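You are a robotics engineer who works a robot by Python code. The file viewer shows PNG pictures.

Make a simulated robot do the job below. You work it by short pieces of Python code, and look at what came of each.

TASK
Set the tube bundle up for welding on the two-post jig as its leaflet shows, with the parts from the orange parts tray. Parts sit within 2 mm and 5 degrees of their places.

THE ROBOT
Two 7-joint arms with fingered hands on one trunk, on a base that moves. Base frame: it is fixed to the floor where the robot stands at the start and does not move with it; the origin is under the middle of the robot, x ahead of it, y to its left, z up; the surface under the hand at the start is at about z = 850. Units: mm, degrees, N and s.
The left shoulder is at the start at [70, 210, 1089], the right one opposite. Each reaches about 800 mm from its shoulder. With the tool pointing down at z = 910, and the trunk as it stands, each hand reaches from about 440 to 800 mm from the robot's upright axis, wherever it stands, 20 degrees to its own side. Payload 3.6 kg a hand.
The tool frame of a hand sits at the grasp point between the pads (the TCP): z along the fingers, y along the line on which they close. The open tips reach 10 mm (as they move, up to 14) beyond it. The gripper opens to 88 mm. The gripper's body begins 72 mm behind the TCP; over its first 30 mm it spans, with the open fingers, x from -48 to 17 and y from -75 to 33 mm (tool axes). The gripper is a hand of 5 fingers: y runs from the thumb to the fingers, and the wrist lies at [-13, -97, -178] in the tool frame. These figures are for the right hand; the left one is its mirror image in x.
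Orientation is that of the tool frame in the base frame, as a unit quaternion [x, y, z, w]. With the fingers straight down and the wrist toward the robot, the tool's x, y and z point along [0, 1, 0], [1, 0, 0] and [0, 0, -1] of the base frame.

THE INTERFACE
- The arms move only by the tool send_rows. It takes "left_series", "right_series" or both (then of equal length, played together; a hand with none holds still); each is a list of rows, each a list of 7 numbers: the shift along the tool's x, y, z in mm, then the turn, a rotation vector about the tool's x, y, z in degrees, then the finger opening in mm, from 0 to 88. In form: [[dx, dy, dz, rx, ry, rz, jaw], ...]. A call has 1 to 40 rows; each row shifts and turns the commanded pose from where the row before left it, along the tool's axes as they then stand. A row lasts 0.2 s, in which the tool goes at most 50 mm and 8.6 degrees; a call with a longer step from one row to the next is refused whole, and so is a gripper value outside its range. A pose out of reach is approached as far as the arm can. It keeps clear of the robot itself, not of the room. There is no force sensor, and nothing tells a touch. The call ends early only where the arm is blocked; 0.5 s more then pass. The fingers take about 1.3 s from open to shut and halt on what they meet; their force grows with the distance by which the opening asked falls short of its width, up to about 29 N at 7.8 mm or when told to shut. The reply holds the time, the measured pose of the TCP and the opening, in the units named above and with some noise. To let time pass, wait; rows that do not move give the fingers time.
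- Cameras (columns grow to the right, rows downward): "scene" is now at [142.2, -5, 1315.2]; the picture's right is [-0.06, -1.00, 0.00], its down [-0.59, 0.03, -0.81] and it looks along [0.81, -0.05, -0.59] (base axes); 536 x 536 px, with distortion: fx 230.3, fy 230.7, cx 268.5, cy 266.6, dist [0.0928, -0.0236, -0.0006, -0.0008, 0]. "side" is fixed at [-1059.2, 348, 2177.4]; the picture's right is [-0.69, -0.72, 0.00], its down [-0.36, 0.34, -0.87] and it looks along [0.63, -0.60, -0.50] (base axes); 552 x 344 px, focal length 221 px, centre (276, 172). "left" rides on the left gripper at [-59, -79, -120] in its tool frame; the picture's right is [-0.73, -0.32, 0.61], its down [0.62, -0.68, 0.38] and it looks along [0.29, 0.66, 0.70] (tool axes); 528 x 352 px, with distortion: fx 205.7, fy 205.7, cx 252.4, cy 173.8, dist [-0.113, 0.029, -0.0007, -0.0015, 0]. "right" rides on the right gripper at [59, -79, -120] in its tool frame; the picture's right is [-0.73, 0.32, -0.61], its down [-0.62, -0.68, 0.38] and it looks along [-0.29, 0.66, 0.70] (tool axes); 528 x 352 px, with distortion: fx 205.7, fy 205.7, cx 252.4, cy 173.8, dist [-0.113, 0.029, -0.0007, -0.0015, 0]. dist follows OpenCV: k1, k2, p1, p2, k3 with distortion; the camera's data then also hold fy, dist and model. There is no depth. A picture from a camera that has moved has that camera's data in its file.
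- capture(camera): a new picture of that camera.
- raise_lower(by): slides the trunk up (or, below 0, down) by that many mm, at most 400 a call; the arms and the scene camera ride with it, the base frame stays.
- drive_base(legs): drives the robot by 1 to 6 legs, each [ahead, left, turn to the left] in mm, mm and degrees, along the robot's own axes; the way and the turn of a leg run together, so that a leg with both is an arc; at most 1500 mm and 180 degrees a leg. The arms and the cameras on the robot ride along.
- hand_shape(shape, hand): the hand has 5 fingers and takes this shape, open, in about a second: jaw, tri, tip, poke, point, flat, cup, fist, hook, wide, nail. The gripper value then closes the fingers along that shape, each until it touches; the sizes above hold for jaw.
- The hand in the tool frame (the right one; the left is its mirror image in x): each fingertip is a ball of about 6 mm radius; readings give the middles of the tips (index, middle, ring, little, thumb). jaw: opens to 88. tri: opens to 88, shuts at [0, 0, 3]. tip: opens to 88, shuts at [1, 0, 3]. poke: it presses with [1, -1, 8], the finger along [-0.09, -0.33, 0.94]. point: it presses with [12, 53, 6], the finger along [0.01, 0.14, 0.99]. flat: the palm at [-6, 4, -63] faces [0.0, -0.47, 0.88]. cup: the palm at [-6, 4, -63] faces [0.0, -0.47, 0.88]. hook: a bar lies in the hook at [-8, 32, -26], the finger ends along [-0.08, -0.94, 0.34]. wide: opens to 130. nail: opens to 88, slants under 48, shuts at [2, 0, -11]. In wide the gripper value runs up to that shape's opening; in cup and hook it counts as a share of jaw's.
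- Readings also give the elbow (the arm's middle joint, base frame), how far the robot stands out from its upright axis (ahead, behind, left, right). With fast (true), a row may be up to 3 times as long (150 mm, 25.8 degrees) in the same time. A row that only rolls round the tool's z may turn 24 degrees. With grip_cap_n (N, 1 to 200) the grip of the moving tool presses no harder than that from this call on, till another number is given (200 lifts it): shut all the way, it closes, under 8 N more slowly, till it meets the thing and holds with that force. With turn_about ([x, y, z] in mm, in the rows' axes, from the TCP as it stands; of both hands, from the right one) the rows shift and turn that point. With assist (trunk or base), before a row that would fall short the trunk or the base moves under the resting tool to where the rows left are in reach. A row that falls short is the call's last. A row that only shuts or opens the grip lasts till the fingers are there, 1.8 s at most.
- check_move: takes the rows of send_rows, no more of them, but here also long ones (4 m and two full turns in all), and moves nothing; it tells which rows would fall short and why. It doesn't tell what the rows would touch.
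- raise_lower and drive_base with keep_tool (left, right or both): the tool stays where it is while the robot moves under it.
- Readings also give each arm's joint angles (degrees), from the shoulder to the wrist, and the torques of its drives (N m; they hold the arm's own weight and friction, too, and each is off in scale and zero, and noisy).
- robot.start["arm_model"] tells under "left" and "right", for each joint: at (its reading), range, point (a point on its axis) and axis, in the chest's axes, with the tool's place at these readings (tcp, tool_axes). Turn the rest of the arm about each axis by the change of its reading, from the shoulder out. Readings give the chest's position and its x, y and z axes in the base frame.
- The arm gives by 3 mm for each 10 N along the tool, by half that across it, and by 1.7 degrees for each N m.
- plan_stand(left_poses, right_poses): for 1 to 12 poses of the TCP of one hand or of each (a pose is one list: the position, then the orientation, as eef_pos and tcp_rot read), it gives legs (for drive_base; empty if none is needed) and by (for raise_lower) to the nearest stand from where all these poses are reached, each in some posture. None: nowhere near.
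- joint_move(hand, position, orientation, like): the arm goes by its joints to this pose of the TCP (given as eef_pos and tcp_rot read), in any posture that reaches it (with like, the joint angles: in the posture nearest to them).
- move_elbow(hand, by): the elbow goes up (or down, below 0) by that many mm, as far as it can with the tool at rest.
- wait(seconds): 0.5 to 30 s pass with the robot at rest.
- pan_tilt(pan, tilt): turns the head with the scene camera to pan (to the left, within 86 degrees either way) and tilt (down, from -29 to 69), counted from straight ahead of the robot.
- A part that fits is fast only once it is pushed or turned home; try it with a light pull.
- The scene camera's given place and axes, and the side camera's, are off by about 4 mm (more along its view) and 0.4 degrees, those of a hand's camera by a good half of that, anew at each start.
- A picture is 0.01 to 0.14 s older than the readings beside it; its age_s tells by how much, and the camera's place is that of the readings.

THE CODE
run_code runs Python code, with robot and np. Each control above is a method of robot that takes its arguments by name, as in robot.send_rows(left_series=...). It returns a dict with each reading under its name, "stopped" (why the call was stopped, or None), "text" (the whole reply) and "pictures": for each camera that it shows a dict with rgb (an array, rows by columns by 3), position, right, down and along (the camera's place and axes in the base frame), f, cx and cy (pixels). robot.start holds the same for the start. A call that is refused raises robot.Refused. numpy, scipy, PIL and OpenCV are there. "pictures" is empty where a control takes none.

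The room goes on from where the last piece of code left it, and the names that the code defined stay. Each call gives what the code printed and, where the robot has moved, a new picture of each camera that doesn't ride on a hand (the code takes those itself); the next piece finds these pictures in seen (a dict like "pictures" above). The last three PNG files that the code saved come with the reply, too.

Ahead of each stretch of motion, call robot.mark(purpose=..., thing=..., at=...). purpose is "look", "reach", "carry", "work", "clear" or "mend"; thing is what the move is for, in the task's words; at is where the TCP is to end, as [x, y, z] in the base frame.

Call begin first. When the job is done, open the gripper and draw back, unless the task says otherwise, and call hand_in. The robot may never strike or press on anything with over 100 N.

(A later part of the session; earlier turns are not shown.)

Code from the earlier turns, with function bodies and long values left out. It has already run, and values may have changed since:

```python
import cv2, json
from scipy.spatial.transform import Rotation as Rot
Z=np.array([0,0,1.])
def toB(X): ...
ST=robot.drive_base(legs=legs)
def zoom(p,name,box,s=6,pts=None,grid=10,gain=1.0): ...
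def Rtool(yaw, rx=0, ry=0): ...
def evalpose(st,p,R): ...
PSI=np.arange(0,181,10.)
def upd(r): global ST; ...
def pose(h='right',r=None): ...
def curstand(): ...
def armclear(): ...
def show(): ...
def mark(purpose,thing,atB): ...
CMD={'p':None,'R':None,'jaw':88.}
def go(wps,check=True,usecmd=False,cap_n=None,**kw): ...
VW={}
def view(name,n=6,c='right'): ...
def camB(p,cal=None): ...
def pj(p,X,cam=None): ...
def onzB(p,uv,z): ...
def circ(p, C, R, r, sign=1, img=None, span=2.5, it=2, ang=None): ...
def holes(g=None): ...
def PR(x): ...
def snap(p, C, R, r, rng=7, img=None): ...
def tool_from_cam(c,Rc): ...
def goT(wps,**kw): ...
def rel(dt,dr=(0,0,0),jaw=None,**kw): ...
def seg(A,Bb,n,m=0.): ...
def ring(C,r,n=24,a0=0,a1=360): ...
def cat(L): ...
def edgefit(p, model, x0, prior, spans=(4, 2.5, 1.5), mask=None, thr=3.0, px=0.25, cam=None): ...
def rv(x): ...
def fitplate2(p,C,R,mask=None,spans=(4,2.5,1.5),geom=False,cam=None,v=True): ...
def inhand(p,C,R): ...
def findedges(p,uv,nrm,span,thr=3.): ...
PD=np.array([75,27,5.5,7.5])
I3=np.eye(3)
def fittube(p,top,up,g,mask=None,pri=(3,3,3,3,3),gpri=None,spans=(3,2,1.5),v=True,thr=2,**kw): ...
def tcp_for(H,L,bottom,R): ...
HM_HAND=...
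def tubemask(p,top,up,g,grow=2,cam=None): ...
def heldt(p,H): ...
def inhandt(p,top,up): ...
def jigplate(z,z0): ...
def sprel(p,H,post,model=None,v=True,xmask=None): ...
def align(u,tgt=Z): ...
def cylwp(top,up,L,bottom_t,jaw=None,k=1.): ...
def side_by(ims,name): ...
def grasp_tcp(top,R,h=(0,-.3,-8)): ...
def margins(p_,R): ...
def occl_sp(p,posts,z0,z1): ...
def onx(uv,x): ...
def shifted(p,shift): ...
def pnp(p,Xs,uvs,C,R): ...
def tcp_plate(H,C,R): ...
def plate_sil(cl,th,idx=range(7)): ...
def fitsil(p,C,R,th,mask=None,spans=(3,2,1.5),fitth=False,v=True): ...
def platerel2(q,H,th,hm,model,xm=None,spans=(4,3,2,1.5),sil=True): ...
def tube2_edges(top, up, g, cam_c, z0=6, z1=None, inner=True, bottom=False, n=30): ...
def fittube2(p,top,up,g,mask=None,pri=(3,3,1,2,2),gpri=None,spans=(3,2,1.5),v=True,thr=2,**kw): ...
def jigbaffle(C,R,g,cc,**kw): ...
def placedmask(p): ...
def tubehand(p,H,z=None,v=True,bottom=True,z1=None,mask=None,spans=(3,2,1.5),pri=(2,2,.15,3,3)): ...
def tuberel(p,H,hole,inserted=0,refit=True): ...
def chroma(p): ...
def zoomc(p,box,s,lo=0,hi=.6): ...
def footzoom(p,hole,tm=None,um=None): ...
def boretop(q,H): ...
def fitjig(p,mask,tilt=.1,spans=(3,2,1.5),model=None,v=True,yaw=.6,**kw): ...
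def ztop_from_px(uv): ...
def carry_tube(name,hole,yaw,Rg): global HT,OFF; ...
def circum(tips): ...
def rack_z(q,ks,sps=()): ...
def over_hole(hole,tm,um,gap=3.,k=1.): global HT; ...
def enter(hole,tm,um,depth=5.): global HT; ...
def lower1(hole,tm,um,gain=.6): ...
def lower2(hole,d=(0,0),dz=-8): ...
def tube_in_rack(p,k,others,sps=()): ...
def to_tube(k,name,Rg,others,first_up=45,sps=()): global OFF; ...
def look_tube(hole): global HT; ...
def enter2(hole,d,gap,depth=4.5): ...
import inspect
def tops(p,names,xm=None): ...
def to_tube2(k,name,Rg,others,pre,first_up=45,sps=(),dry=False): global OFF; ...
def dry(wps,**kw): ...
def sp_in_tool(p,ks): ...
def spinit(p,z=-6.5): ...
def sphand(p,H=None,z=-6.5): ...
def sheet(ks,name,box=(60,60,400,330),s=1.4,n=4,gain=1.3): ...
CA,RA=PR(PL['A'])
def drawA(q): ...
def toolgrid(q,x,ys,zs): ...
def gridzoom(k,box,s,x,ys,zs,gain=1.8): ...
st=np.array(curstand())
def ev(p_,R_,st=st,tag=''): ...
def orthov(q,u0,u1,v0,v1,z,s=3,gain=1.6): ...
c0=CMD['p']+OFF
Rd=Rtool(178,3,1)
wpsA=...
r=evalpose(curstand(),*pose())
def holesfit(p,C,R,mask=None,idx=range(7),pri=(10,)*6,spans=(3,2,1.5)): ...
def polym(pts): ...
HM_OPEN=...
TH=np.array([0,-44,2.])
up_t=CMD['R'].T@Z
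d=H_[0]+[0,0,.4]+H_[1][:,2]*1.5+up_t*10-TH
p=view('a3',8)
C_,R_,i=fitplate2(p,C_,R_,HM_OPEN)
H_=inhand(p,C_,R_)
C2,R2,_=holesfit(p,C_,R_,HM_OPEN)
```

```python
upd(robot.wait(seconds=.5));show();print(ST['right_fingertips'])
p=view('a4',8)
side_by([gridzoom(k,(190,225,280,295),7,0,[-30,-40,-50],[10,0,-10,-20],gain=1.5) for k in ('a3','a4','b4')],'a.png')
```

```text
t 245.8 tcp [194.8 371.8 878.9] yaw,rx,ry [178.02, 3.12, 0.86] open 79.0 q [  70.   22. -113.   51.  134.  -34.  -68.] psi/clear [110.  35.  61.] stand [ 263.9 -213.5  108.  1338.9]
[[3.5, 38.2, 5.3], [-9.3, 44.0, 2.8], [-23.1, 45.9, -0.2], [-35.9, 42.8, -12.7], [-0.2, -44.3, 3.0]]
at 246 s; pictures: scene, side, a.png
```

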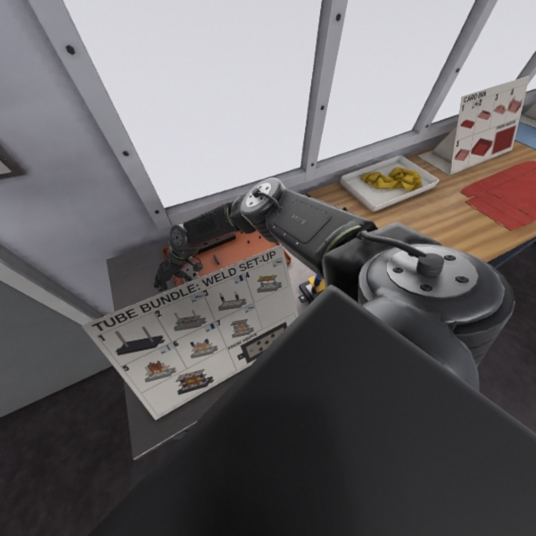

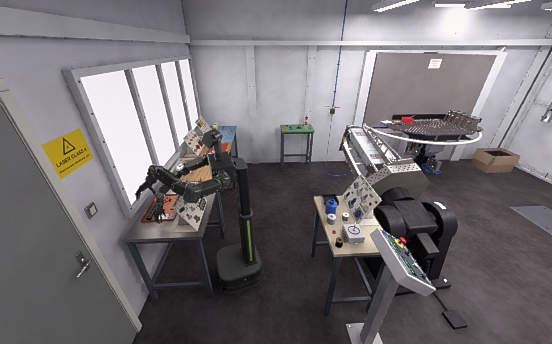

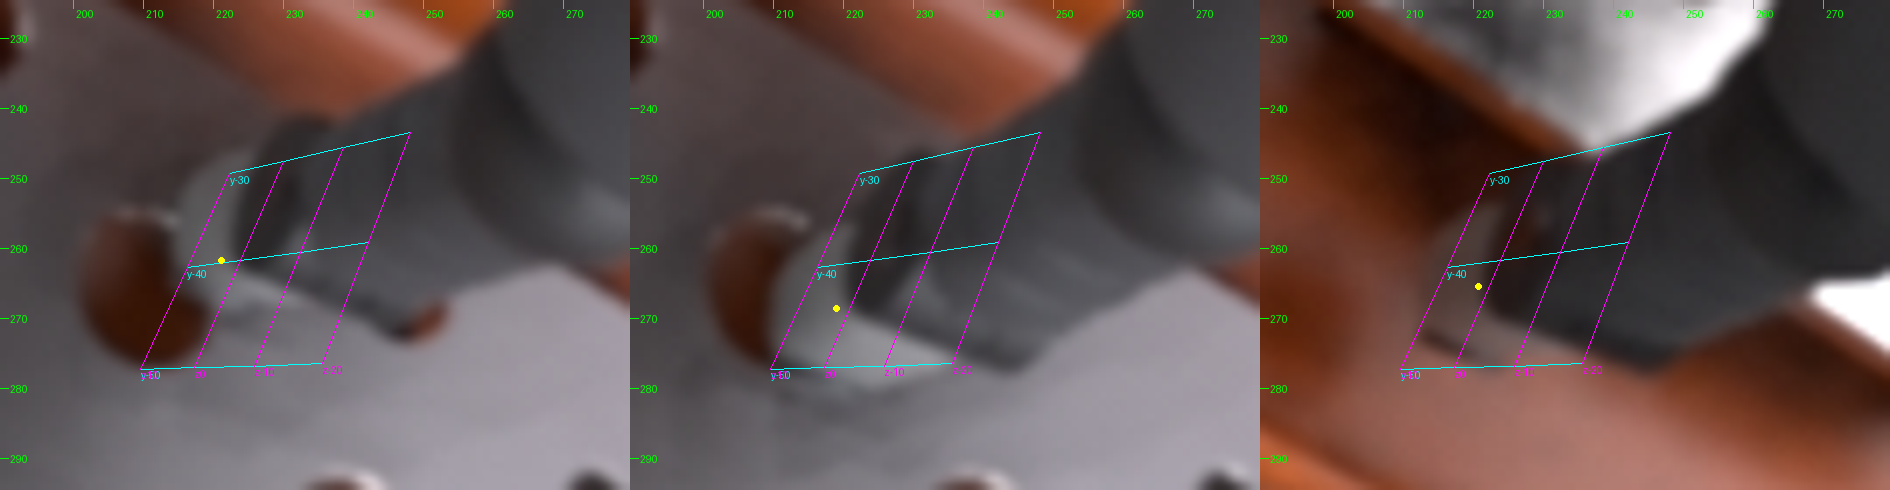

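```python
HM_76=HM_HAND|polym([(206,255),(216,244),(232,240),(256,228),(275,195),(300,175),(345,175),(345,255),(290,264),(262,270),(244,282),(222,285),(206,280)])
def lookA(name,C,R,n=8,spans=(4,2.5,1.5)):
    p=view(name,n);C,R,i=fitplate2(p,C,R,HM_76,spans=spans);H=inhand(p,C,R)
    print(' in tool',H[0].round(2).tolist(),'thumb',p['tips'][4].tolist(),'index',p['tips'][0].tolist())
    zoom(p,'a.png',(60,120,360,352),4.5,i['uv'],gain=1.5);return p,C,R,H
rel((1.2,1.2,7.4),v=4)
p,C_,R_,H_=lookA('a5',C_,R_)
```

```text
rows 4 err [-2.29, 1.21, 1.38] [0.25, -0.69, 0.06]
t 247.1 tcp [195.3 369.9 875.2] yaw,rx,ry [178.07, 3.68, 0.73] open 77.6 q [  70.   21. -113.   50.  134.  -35.  -68.] psi/clear [111.  32.  59.] stand [ 263.7 -214.2  108.  1337.8]
plate [239.51, 368.09, 868.3] [90.53, -0.96, -18.04] [] n 264 med 0.17 sd [0.02, 0.03, 0.08, 0.08, 0.12, 0.03]
 in tool [-0.05, -44.29, 9.39] thumb [-1.0, -46.9, 2.2] index [4.5, 38.7, 4.7]
at 247 s; pictures: scene, side, a.png
```

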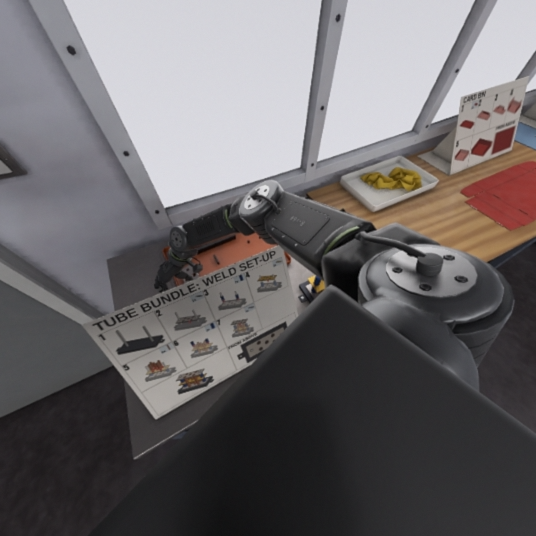

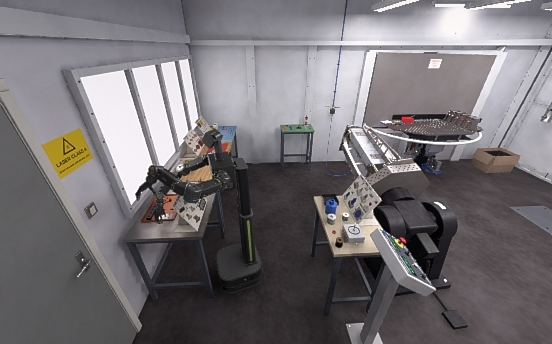

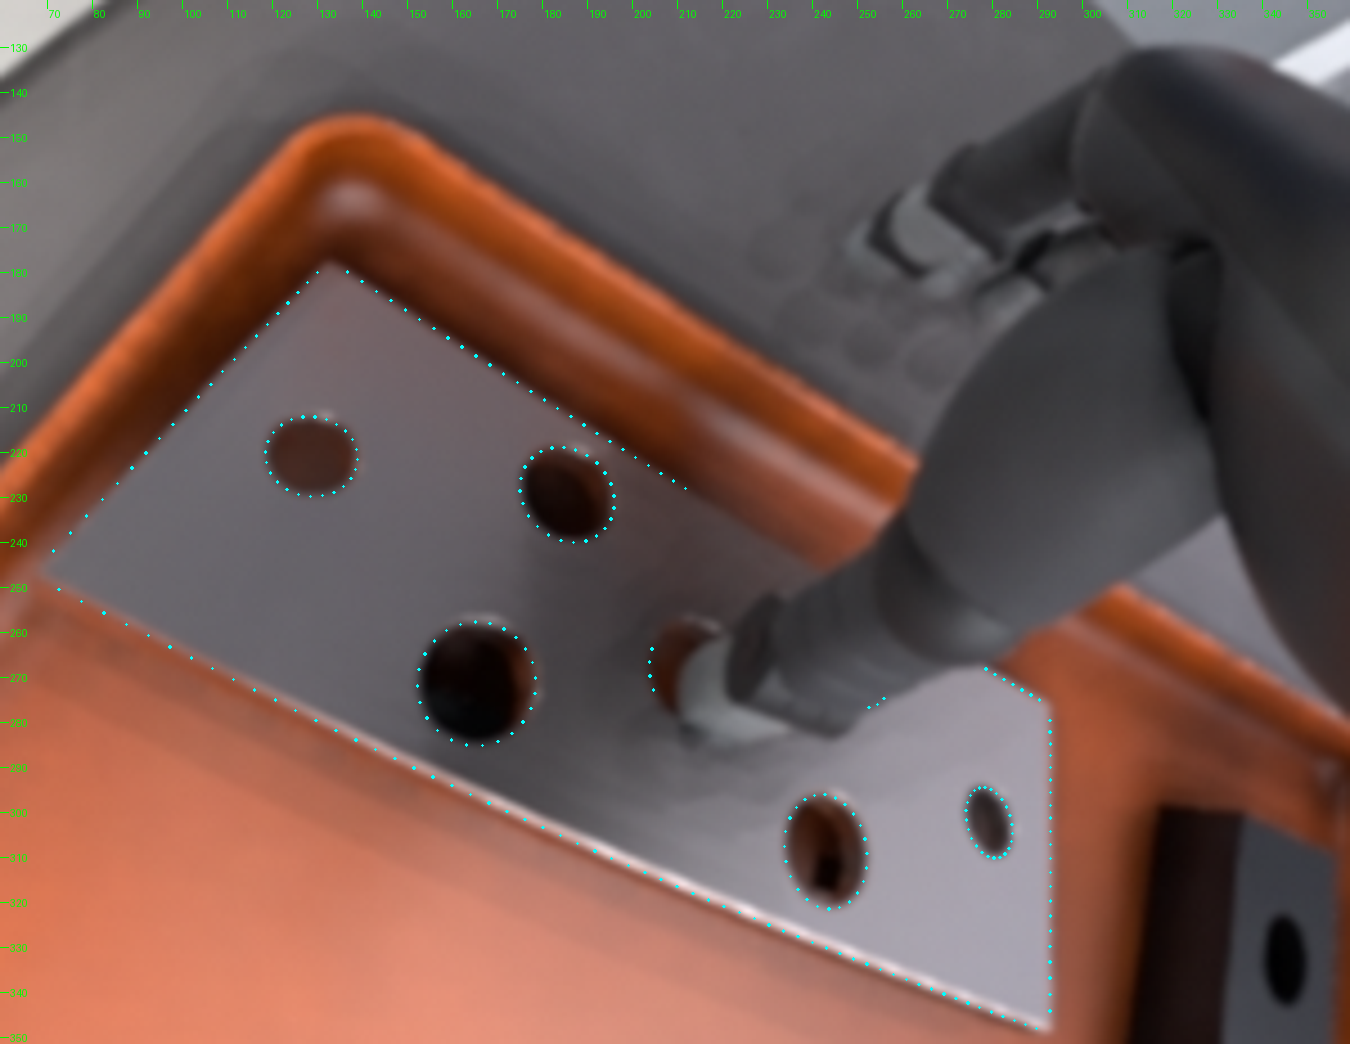

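```python
def onpl(q,uv,C,R,dz=0):
    o=camB(q)[0];X=onzB(q,np.array(uv,float),860)[0];d=X-o;n=R[:,2];s=((C+n*dz-o)@n)/(d@n);return o+d*s
t_,Rt=tool_from_cam(*camB(p))
for uv_ in [(211,284),(214,285),(210,275),(222,285)]:
    X=onpl(p,uv_,C_,R_);print(uv_,'plate',(R_.T@(X-C_)).round(1),'tool',(Rt.T@(X-t_)).round(1))
rim=pj(p,ring([0,0,0],7.5,36)[0]@R_.T+C_)
side_by([zoom(p,None,(190,240,260,300),12,rim,gain=1.7),zoom(VW['a1'],None,(190,240,260,300),12,gain=1.7)],'a.png')
print(ST['right_torques'] if 'right_torques' in ST else [k for k in ST])
```

```text
(211, 284) plate [ 1.  -9.8 -0. ] tool [ -1.4 -53.7   6.9]
(214, 285) plate [ 3.2 -9.5  0. ] tool [ -3.5 -53.4   6.9]
(210, 275) plate [-1.4 -4.9 -0. ] tool [  1.2 -49.1   8.2]
(222, 285) plate [ 8.7 -7.2  0. ] tool [ -8.9 -50.9   7.3]
['stopped', 'text', 't', 'left_eef_pos', 'left_tcp_rot', 'left_opening', 'left_shape', 'left_fingertips', 'left_joint angles', 'left_joint torques', 'left_elbow', 'right_eef_pos', 'right_tcp_rot', 'right_opening', 'right_shape', 'right_fingertips', 'right_joint angles', 'right_joint torques', 'right_elbow', "right joints allow a turn about the tool's z of", 'trunk travel left (down, up)', 'robot x, y, heading', 'stands out', 'chest position', 'chest axes', 'head pan, tilt', 'pictures']
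at 247 s; pictures: a.png
```

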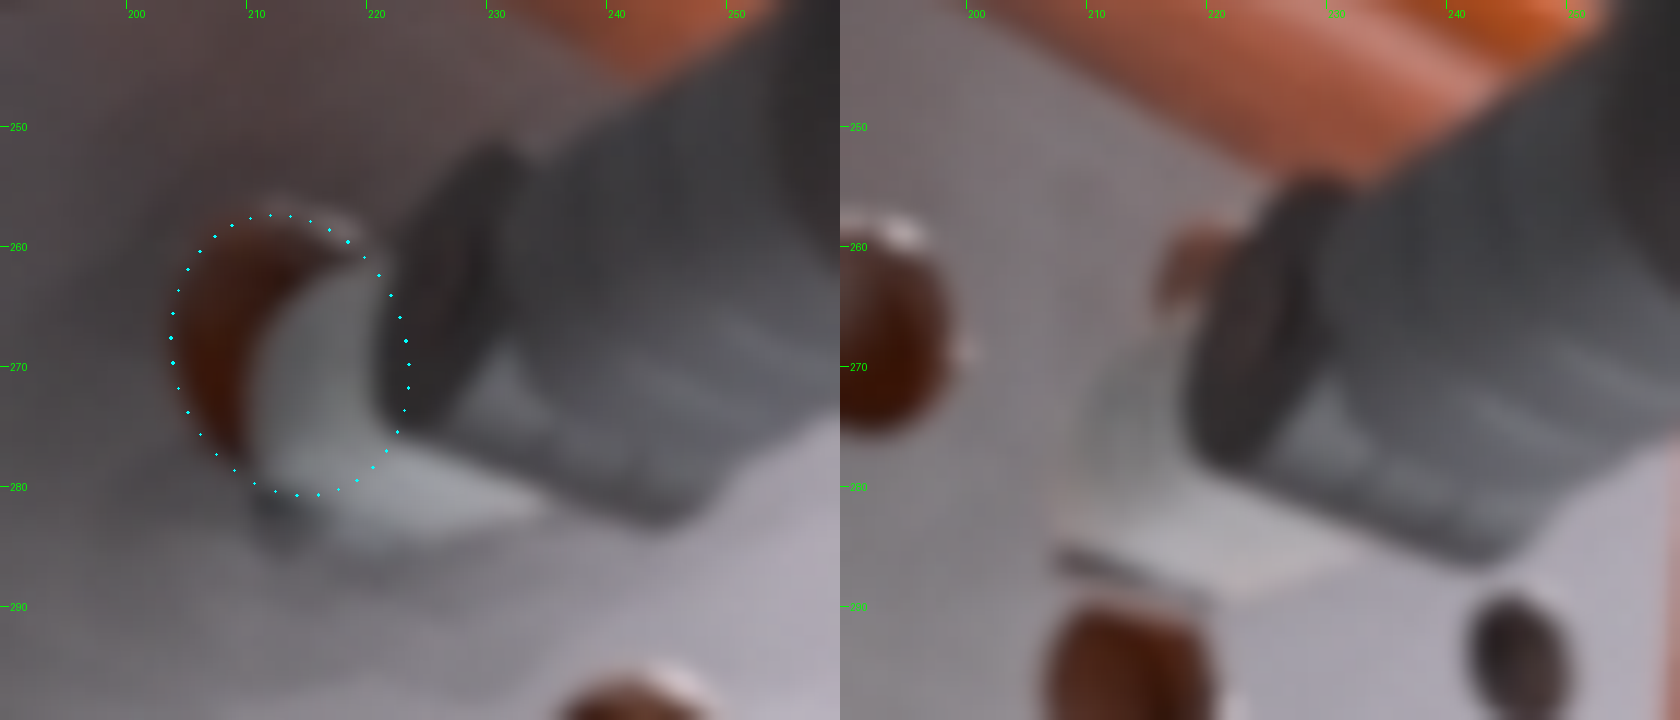

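```python
mark('mend','steel plate',[195,370,872])
R=CMD['R'];c=CMD['p']
go([(c+R@np.array([0,.5,-5.]),R,None),(c+R@np.array([0,2.8,-5.]),R,None),(c+R@np.array([0,3.0,-.5]),R,None)],usecmd=True,v=4,blend=1)
p,C_,R_,H_=lookA('a6',C_,R_)
rim=pj(p,ring([0,0,0],7.5,36)[0]@R_.T+C_);zoom(p,'b.png',(190,240,260,300),12,rim,gain=1.7)
```

```text
rows 5 err [-3.95, 3.13, -2.56] [0.03, -0.08, 0.05]
t 248.7 tcp [190.7 371.9 871.6] yaw,rx,ry [178.07, 3.08, 0.97] open 79.5 q [  69.   21. -112.   49.  134.  -34.  -69.] psi/clear [108.  28.  55.] stand [ 264.3 -213.8  108.  1339.2]
plate [240.04, 366.98, 868.89] [90.58, -1.07, -17.88] [] n 266 med 0.175 sd [0.02, 0.03, 0.08, 0.08, 0.12, 0.03]
 in tool [0.1, -46.76, 5.6] thumb [0.8, -45.1, 3.7] index [4.3, 36.6, 5.7]
at 249 s; pictures: scene, side, a.png, b.png
```

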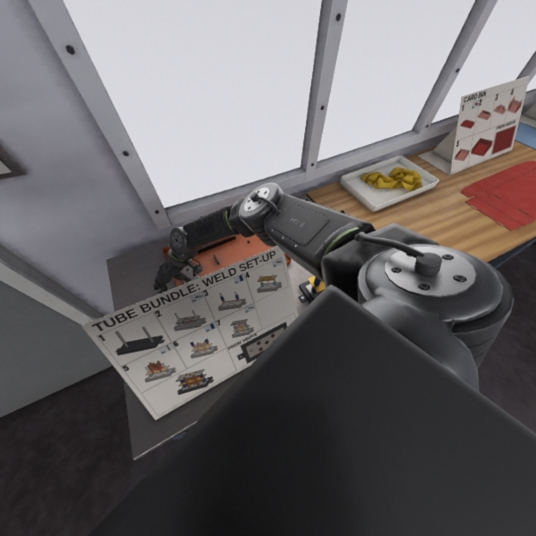

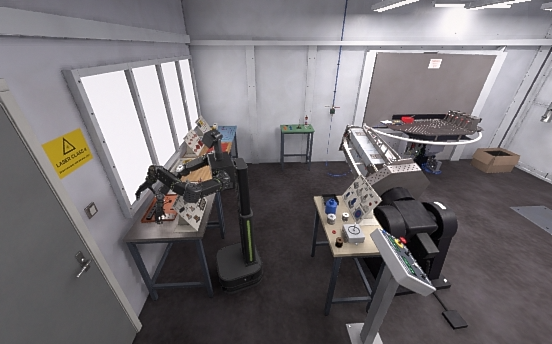

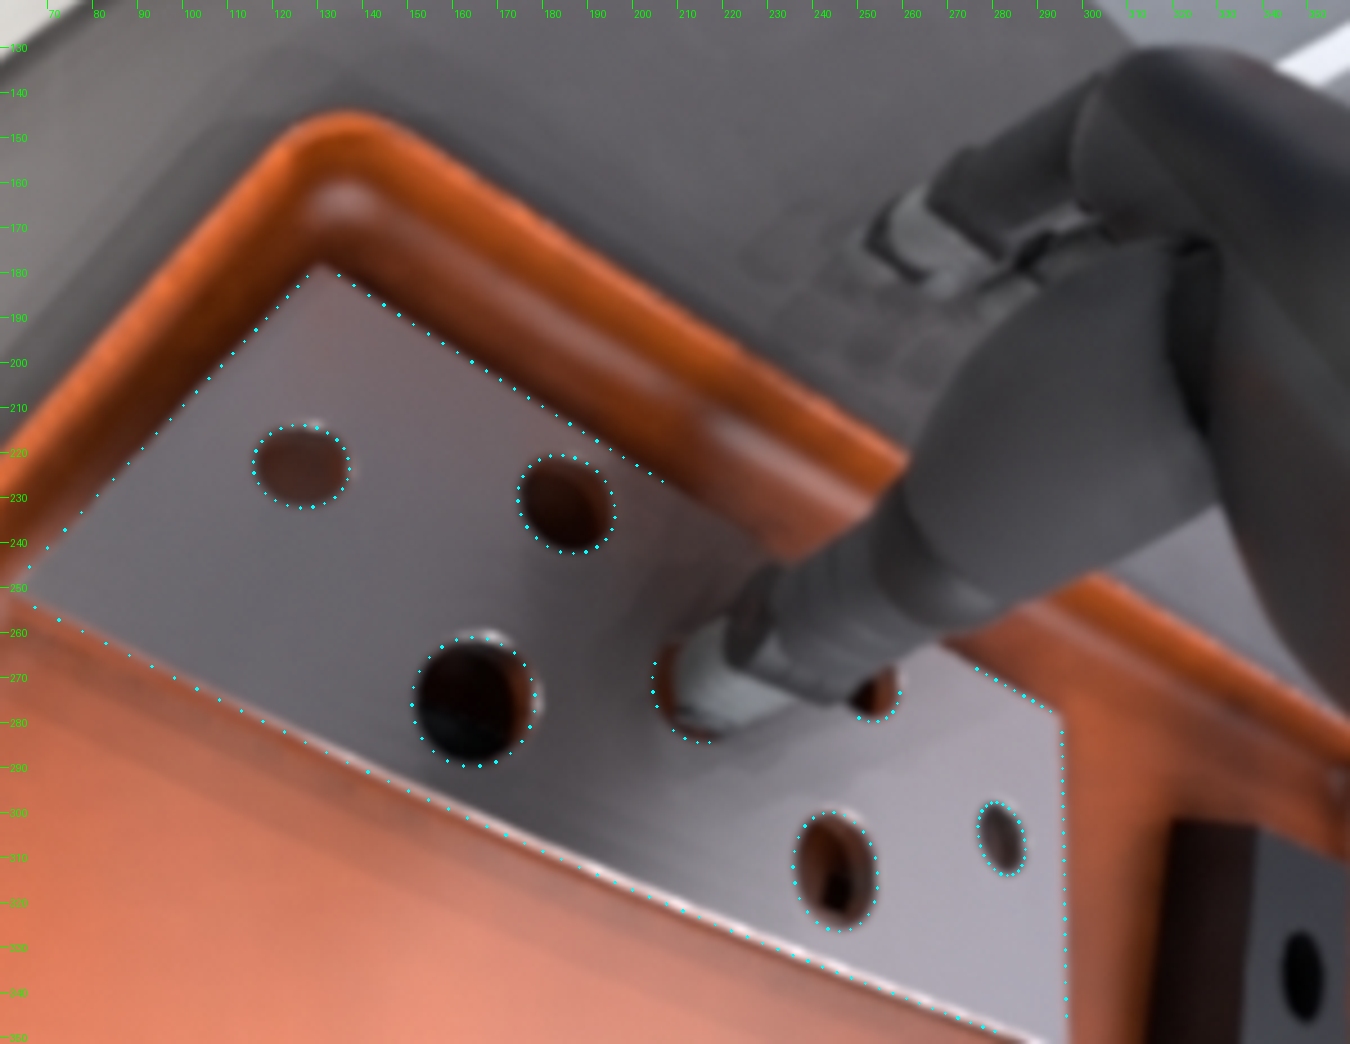

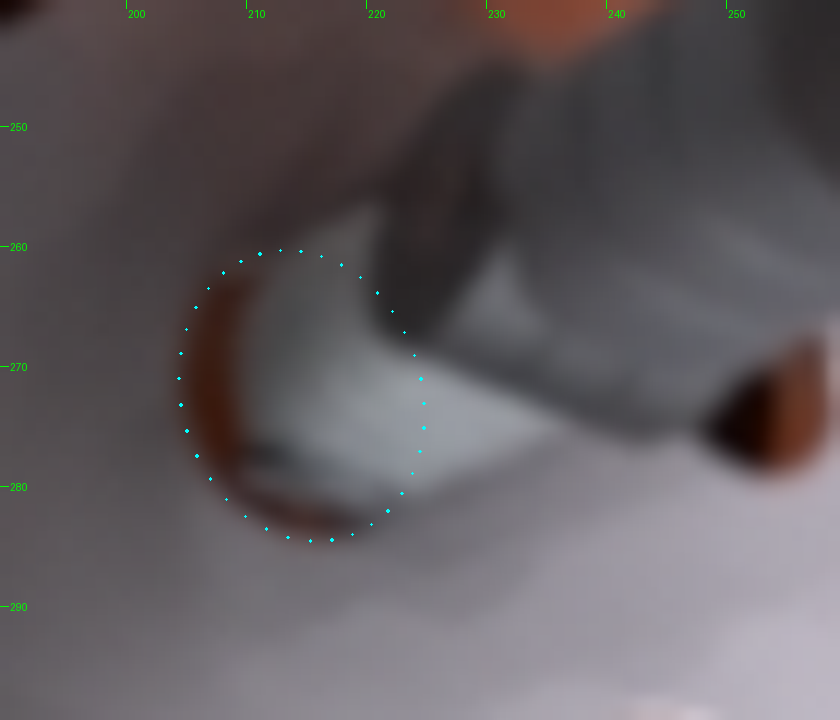

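```python
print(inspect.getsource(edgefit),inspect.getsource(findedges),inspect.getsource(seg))
mark('work','steel plate',[211,370,876])
R=CMD['R'];c=CMD['p']
go([(c+[2,0,0],R,None),(c+[11.5,.3,2.3],R,None)],usecmd=True,v=3.5,blend=1)
p=view('a7',8)
zoom(p,'a.png',(40,110,380,352),4.5,gain=1.5);print(p['tips'][[0,4]])
```

```text
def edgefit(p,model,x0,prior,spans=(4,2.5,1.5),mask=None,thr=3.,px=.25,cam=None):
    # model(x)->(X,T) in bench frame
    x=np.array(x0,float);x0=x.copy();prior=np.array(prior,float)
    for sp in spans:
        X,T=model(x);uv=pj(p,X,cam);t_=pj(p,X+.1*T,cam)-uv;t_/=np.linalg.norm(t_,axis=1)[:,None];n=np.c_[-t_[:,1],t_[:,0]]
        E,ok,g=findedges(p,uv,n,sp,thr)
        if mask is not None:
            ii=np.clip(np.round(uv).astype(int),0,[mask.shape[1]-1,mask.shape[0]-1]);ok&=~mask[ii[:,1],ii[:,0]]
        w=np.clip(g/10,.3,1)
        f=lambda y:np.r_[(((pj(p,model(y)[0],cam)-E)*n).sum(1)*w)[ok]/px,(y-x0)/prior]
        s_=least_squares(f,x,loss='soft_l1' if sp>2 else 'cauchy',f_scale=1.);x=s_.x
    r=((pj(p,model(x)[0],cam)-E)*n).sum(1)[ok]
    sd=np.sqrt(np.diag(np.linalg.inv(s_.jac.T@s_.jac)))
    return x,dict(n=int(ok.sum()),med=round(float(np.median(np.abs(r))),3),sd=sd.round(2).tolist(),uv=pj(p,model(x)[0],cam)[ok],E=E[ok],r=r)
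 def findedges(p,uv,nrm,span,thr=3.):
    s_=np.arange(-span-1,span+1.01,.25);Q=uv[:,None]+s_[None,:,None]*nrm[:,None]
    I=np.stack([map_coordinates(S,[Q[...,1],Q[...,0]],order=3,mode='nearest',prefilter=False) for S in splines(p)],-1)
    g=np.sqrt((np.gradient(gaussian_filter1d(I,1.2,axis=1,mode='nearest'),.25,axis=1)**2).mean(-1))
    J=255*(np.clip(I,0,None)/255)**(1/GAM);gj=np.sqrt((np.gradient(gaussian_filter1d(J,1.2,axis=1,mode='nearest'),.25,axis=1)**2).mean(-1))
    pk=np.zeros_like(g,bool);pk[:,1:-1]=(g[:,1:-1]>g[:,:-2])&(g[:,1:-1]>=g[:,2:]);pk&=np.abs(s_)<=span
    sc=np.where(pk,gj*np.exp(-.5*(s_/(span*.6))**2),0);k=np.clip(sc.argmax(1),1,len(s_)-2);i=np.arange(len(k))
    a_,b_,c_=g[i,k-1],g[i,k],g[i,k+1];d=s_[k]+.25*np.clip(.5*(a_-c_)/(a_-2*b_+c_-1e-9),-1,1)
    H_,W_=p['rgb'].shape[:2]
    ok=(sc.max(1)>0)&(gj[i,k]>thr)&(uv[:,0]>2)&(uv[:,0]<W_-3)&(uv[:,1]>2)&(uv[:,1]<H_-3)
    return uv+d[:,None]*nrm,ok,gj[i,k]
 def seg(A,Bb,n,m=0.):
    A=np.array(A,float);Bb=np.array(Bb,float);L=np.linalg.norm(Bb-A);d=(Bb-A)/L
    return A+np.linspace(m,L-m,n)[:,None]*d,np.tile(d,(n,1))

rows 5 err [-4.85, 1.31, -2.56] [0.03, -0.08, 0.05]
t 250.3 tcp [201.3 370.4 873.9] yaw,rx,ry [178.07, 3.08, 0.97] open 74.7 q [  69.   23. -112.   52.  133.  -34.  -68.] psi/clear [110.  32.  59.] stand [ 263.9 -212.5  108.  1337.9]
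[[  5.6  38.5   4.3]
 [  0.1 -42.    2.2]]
at 251 s; pictures: scene, side, a.png
```

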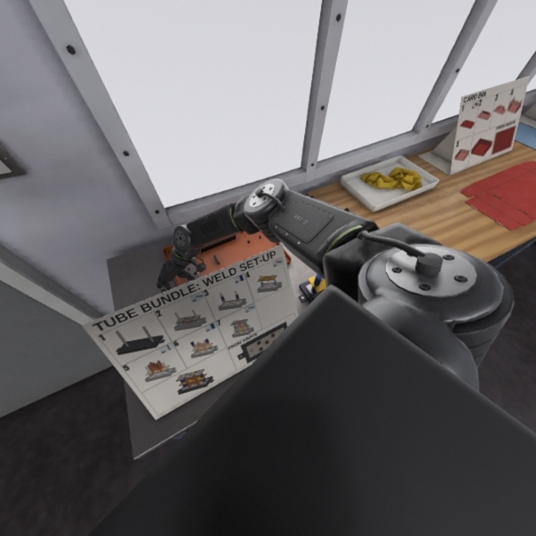

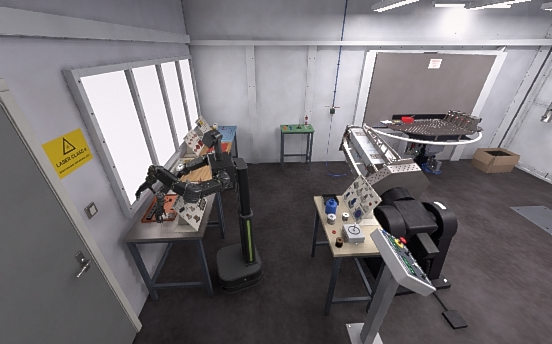

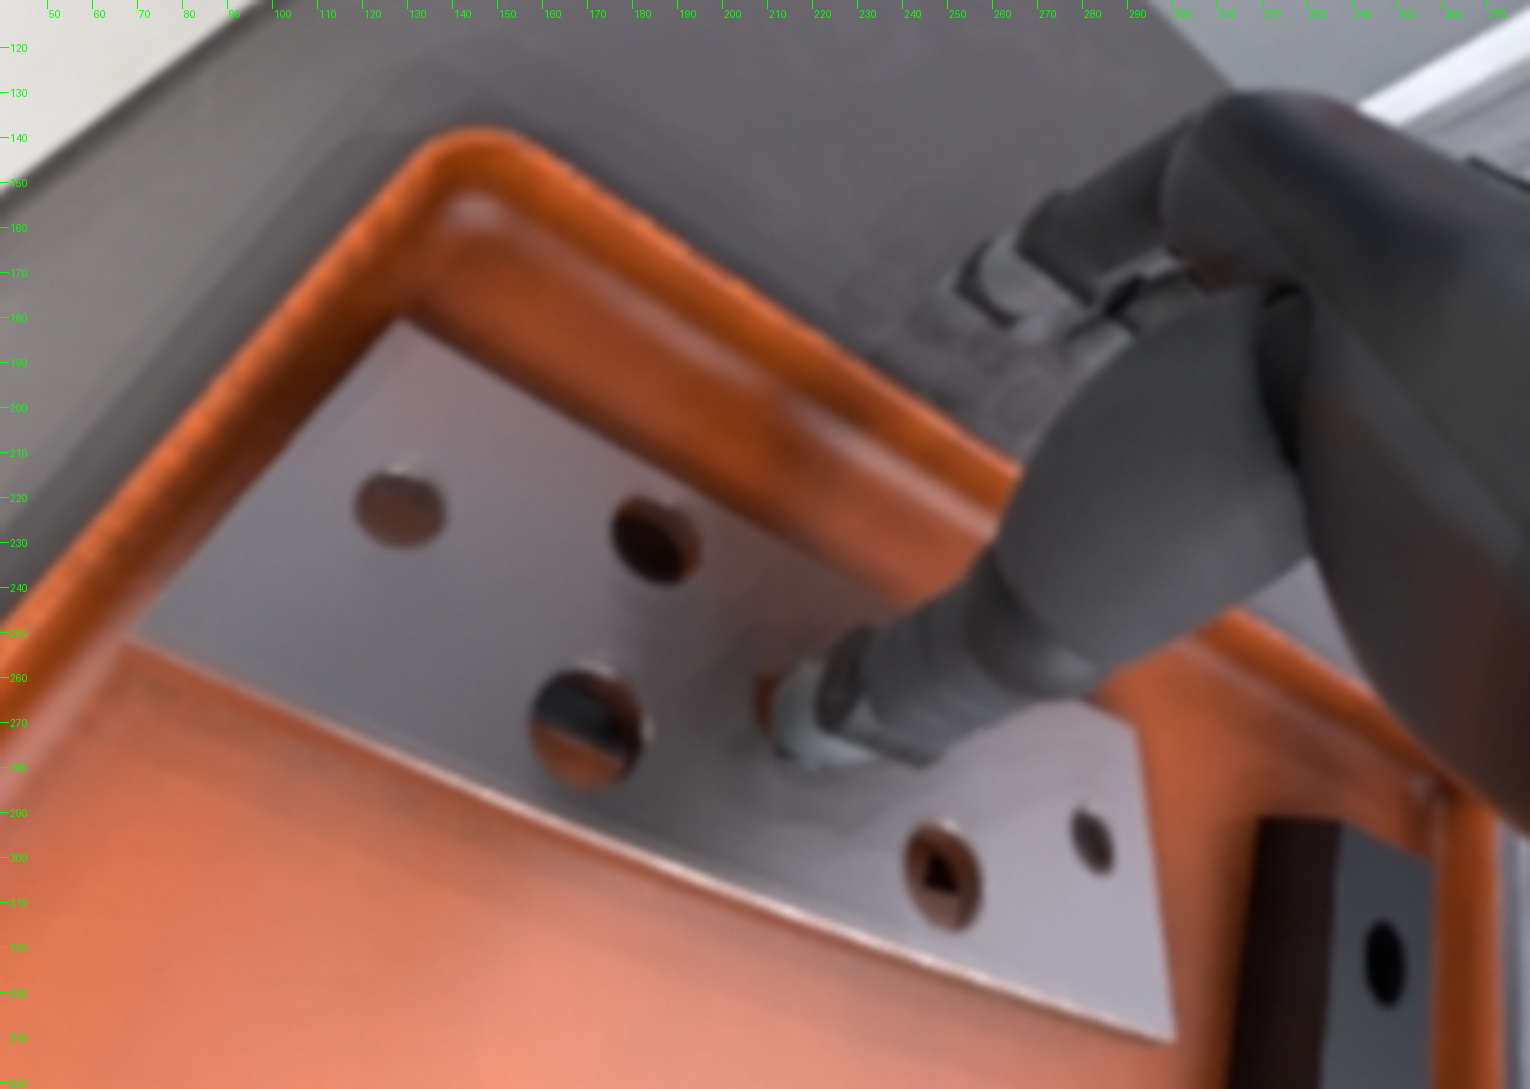

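```python
def plate_from_px(p,px,C,R):
    # px: dict of features -> pixel
    F={'c_nl':[-75,27,0],'c_nr':[-75,-27,0],'c_fl':[75,27,0],'c_fr':[75,-27,0],'h0':[-60,0,0],'h1':[-28,15,0],'h2':[-28,-15,0],'h4':[28,15,0],'h5':[28,-15,0],'h6':[60,0,0]}
    return pnp(p,[F[k] for k in px],[px[k] for k in px],C,R)
def zpx(x,y,box=(40,110),s=4.5): return (box[0]+x/s-.5,box[1]+y/s-.5)
C_,R_=plate_from_px(p,{'c_nl':zpx(400,317),'c_nr':zpx(125,636),'c_fl':zpx(1136,727),'c_fr':zpx(1176,1040),'h0':zpx(400,510),'h1':zpx(656,540),'h2':zpx(587,728),'h5':zpx(944,876),'h6':zpx(1092,840)},C_,R_)
C_,R_,i=fitplate2(p,C_,R_,HM_76,spans=(2.5,1.5));print(inhand(p,C_,R_)[0].round(2))
# tray model from a6
q=VW['a6'];off6=np.array([240.7,367.5,868.5])-np.array([240.04,366.98,868.89])
def z6(x,y): return zpx(x,y,(60,120))
def bp(uv,z): return onzB(q,np.array(uv,float),z)[0]
L0=[(bp(z6(420,140),869),bp(z6(880,435),869),30),(bp(z6(1110,580),869),bp(z6(1300,705),869),12),(bp(z6(265,165),869),bp(z6(10,445),869),20),(bp(z6(1172,830),854),bp(z6(1150,1030),854),10),(bp(z6(1258,835),877),bp(z6(1243,1030),877),10)]
X0,T0=cat([seg(a,b,n) for a,b,n in L0]);
uv=pj(q,X0);t_=pj(q,X0+.1*T0)-uv;t_/=np.linalg.norm(t_,axis=1)[:,None];E,ok,g=findedges(q,uv,np.c_[-t_[:,1],t_[:,0]],3)
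XT=np.array([bp(e,z) for e,z in zip(E,X0[:,2])])[ok]+off6;TT=T0[ok]
hc=circ(q,snap(q,bp(z6(1302,976),877),I3,7.5,4),I3,7.5);print(hc)
if hc is not None:
    Xr,Tr=ring(hc[0]+off6,hc[1],16);XT=np.vstack([XT,Xr]);TT=np.vstack([TT,Tr])
def trayfit(p,mask=None):
    piv=np.array([240,368,868.])
    x,i=edgefit(p,lambda x:((XT-piv)@rv(x[3:]).T+piv+x[:3],TT@rv(x[3:]).T),np.zeros(6),[2,2,2,.15,.15,.15],(3,2,1.5),HM_76 if mask is None else mask)
    print('tray shift',x.round(2).tolist(),'n',i['n'],'med',i['med'],'sd',i['sd']);return x,i
def restline(v): return 259.3-(v-368)*.045
def plate_on_rests(p,C,R):
    x,i=trayfit(p);Cm=C-x[:3];com=Cm-R[:,2]*3;e=Rot.from_matrix(R).as_euler('ZYX',degrees=True)
    print('plate in map',Cm.round(2).tolist(),e.round(2).tolist(),'CoM - rest line',round(com[0]-restline(com[1]),2));return x,i
for k in ('a1','a3','a5','a6'):
    q_=VW[k];C2,R2,_=fitplate2(q_,*PR([239.6,367.8,869,90.5,-1,-18]),HM_OPEN,v=False);plate_on_rests(q_,C2,R2)
x,it=plate_on_rests(p,C_,R_)
rest=np.vstack([seg([restline(v0)+s_,v0,867.6],[restline(v1)+s_,v1,867.6],25)[0] for v0,v1 in ((323.5,363),(408.5,448)) for s_ in (-2.5,2.5)])+x[:3]
zoom(p,'a.png',(40,110,380,352),4.5,np.vstack([i['uv'],it['uv']]),gain=1.5);zoom(p,'b.png',(140,240,300,330),9,pj(p,rest),gain=1.8)
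```

```text
plate [246.68, 367.14, 870.04] [93.25, -0.13, -23.82] [] n 254 med 0.152 sd [0.02, 0.03, 0.09, 0.07, 0.1, 0.02]
[ -0.5 -43.2   7. ]
(array([239.3, 504.5, 877. ]), np.float64(7.223945668316683), np.float64(0.2412330585745069), np.int64(36))
tray shift [-1.45, 1.17, 1.47, -0.05, -0.09, -0.08] n 88 med 0.141 sd [0.15, 0.09, 0.3, 0.16, 0.21, 0.07]
plate in map [240.47, 367.29, 868.5] [90.48, -1.04, -17.89] CoM - rest line -17.93
tray shift [-1.31, -0.08, 0.33, 0.03, -0.02, -0.06] n 85 med 0.141 sd [0.15, 0.1, 0.22, 0.13, 0.14, 0.08]
plate in map [240.84, 367.6, 868.75] [90.52, -0.91, -18.0] CoM - rest line -17.55
tray shift [-1.12, 0.57, -0.28, 0.03, -0.0, -0.09] n 85 med 0.175 sd [0.16, 0.1, 0.22, 0.13, 0.14, 0.08]
plate in map [240.63, 367.51, 868.58] [90.53, -0.95, -18.05] CoM - rest line -17.76
tray shift [-0.69, -0.55, 0.33, 0.04, 0.01, -0.02] n 86 med 0.008 sd [0.13, 0.1, 0.19, 0.12, 0.13, 0.07]
plate in map [240.74, 367.54, 868.57] [90.57, -1.08, -17.9] CoM - rest line -17.65
tray shift [-0.51, -0.45, 0.11, 0.01, -0.02, -0.02] n 81 med 0.177 sd [0.16, 0.1, 0.22, 0.12, 0.14, 0.07]
plate in map [247.19, 367.58, 869.93] [93.25, -0.13, -23.82] CoM - rest line -10.92
at 251 s; pictures: a.png, b.png
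```

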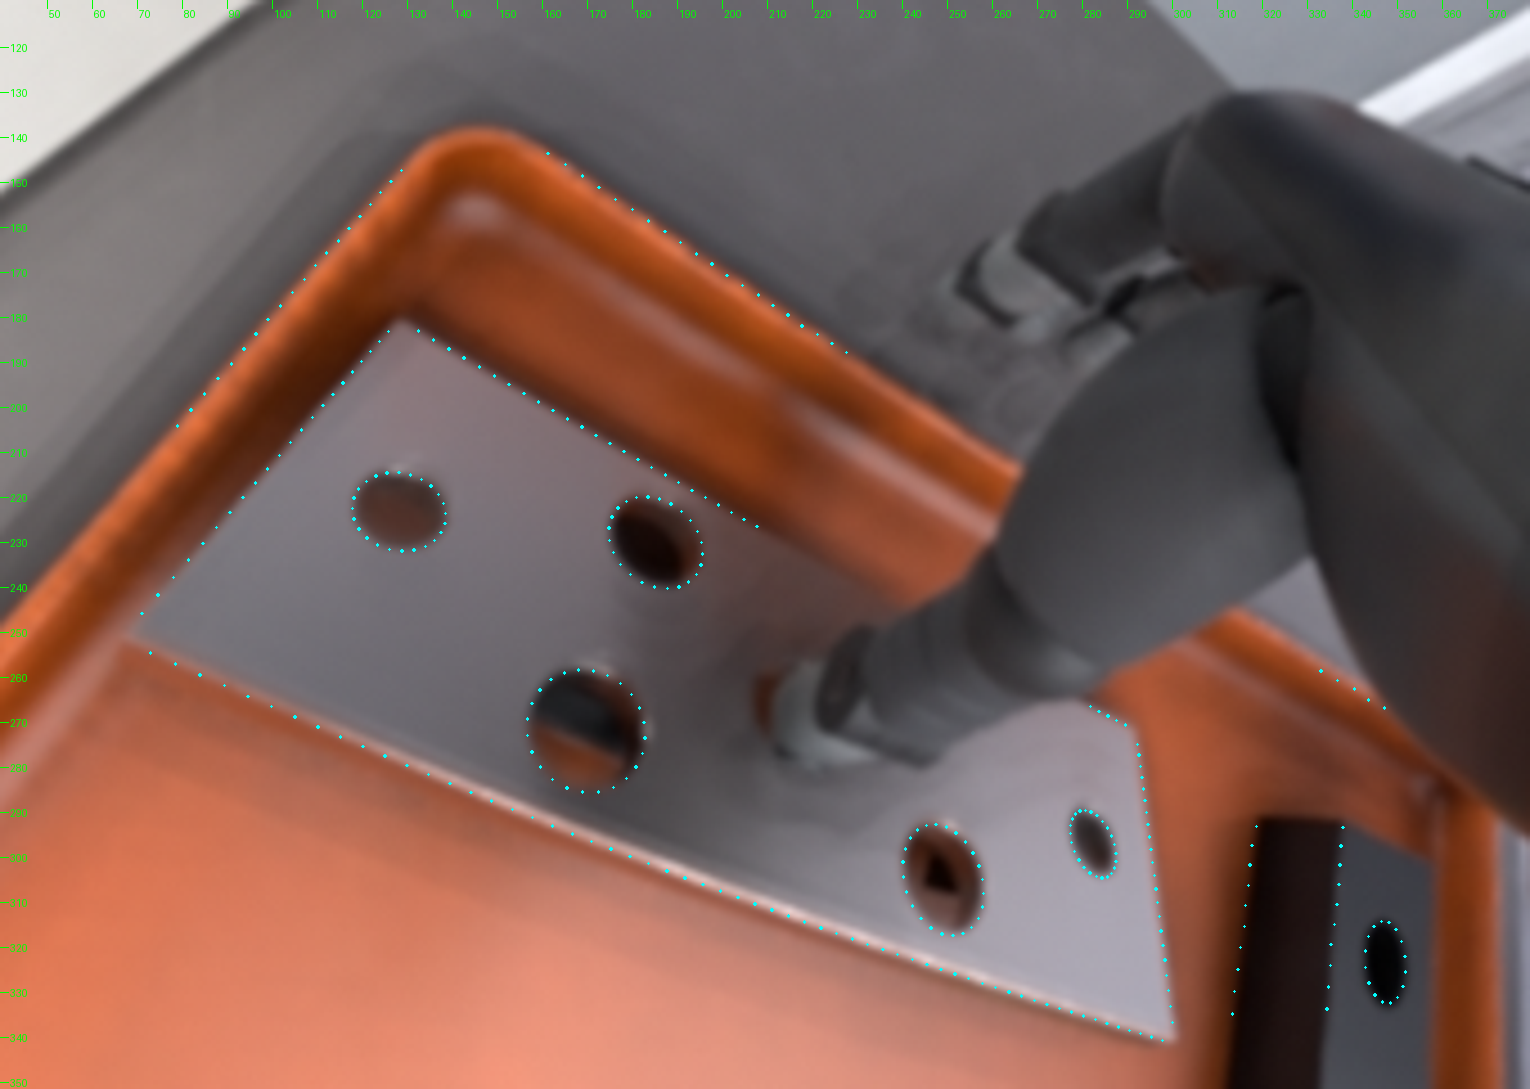

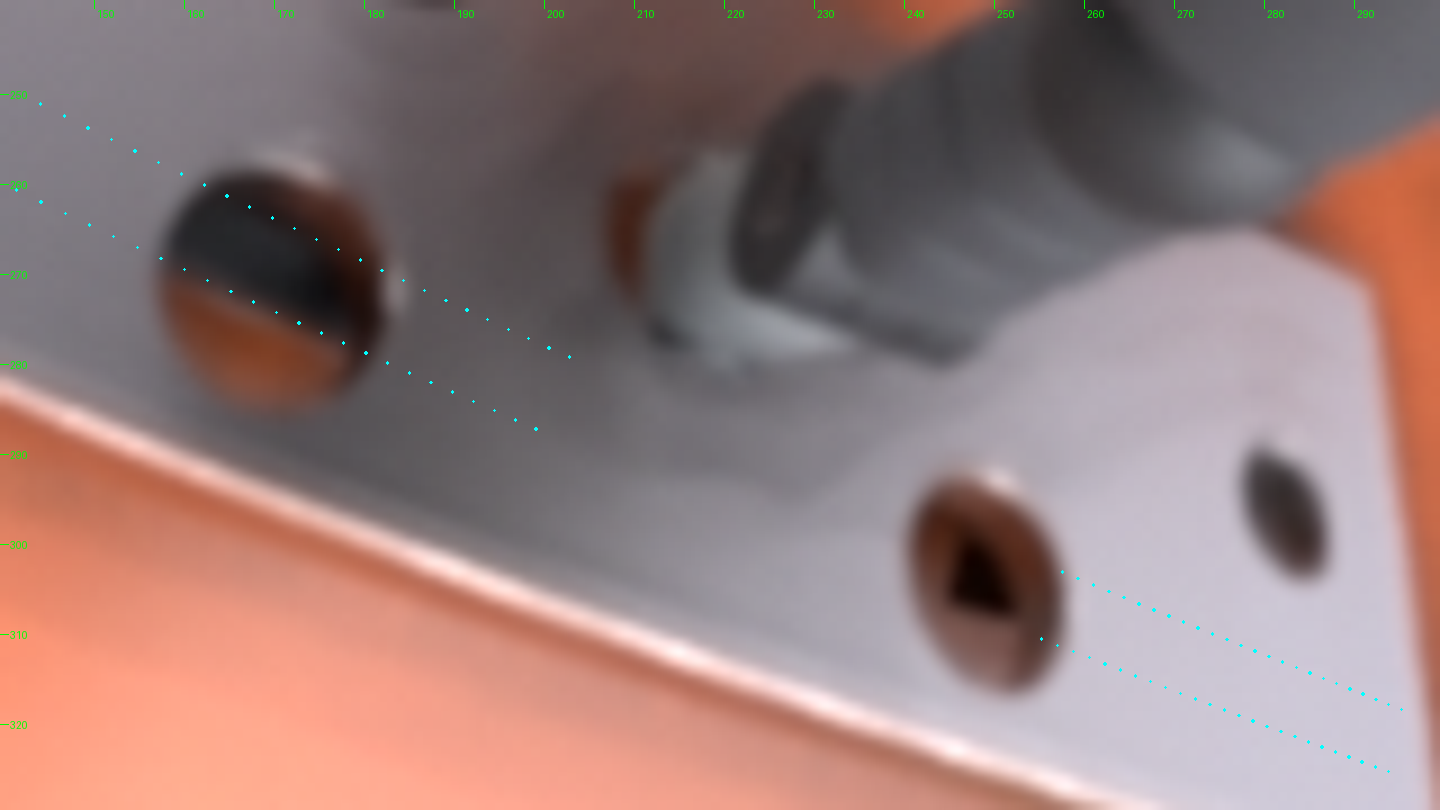

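```python
R=CMD['R'];c=CMD['p']
go([(c+[7.,.3,.3],R,None)],usecmd=True,v=3)
p=view('a8',8);print(p['tips'][[0,4]])
def refitA(p,C,R,dus=(-3,0,3),ths=(-30,-22,-14,-7,0,8,16,24)):
    best=None;e=Rot.from_matrix(R).as_euler('ZYX',degrees=True)
    t_,Rt=tool_from_cam(*camB(p));C0=t_+Rt@(p['tips'][4]+[0,-1.2,3.])
    for th in ths:
        C2,R2,i=fitplate2(p,C0,PR([0,0,0,e[0],0,th])[1],HM_76,spans=(5,3,2,1.5),v=False);s=(np.abs(i['r'])<.5).sum()
        if best is None or s>best[0]: best=(s,C2,R2,i)
    return fitplate2(p,best[1],best[2],HM_76,spans=(2,1.5))
def showA(p,C,R,i):
    x,it=plate_on_rests(p,C,R);print(' in tool',inhand(p,C,R)[0].round(2))
    rest=np.vstack([seg([restline(v0)+s_,v0,867.6],[restline(v1)+s_,v1,867.6],25)[0] for v0,v1 in ((323.5,363),(408.5,448)) for s_ in (-2.5,2.5)])+x[:3]
    zoom(p,'a.png',(40,110,380,352),4.5,np.vstack([i['uv'],pj(p,rest)]),gain=1.5)
C_,R_,i=refitA(p,C_,R_);showA(p,C_,R_,i)
```

```text
rows 4 err [-3.06, 0.95, -1.66] [0.03, -0.08, 0.05]
t 252.0 tcp [210.  370.3 875.1] yaw,rx,ry [178.07, 3.08, 0.97] open 78.4 q [  69.   24. -112.   52.  133.  -34.  -69.] psi/clear [109.  31.  58.] stand [ 264.3 -212.4  108.  1337.9]
[[  5.6  38.5   4.3]
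 [ -0.5 -47.2   2.2]]
plate [255.79, 368.29, 872.95] [92.49, -0.26, -9.52] [] n 260 med 0.13 sd [0.02, 0.03, 0.06, 0.07, 0.14, 0.02]
tray shift [2.19, 1.07, 2.83, -1.55, 0.05, 0.05] n 73 med 0.224 sd [0.29, 0.19, 0.44, 0.26, 0.17, 0.12]
plate in map [253.59, 367.22, 870.13] [92.49, -0.26, -9.52] CoM - rest line -5.25
 in tool [  0.  -45.8   4.1]
at 252 s; pictures: scene, side, a.png
```

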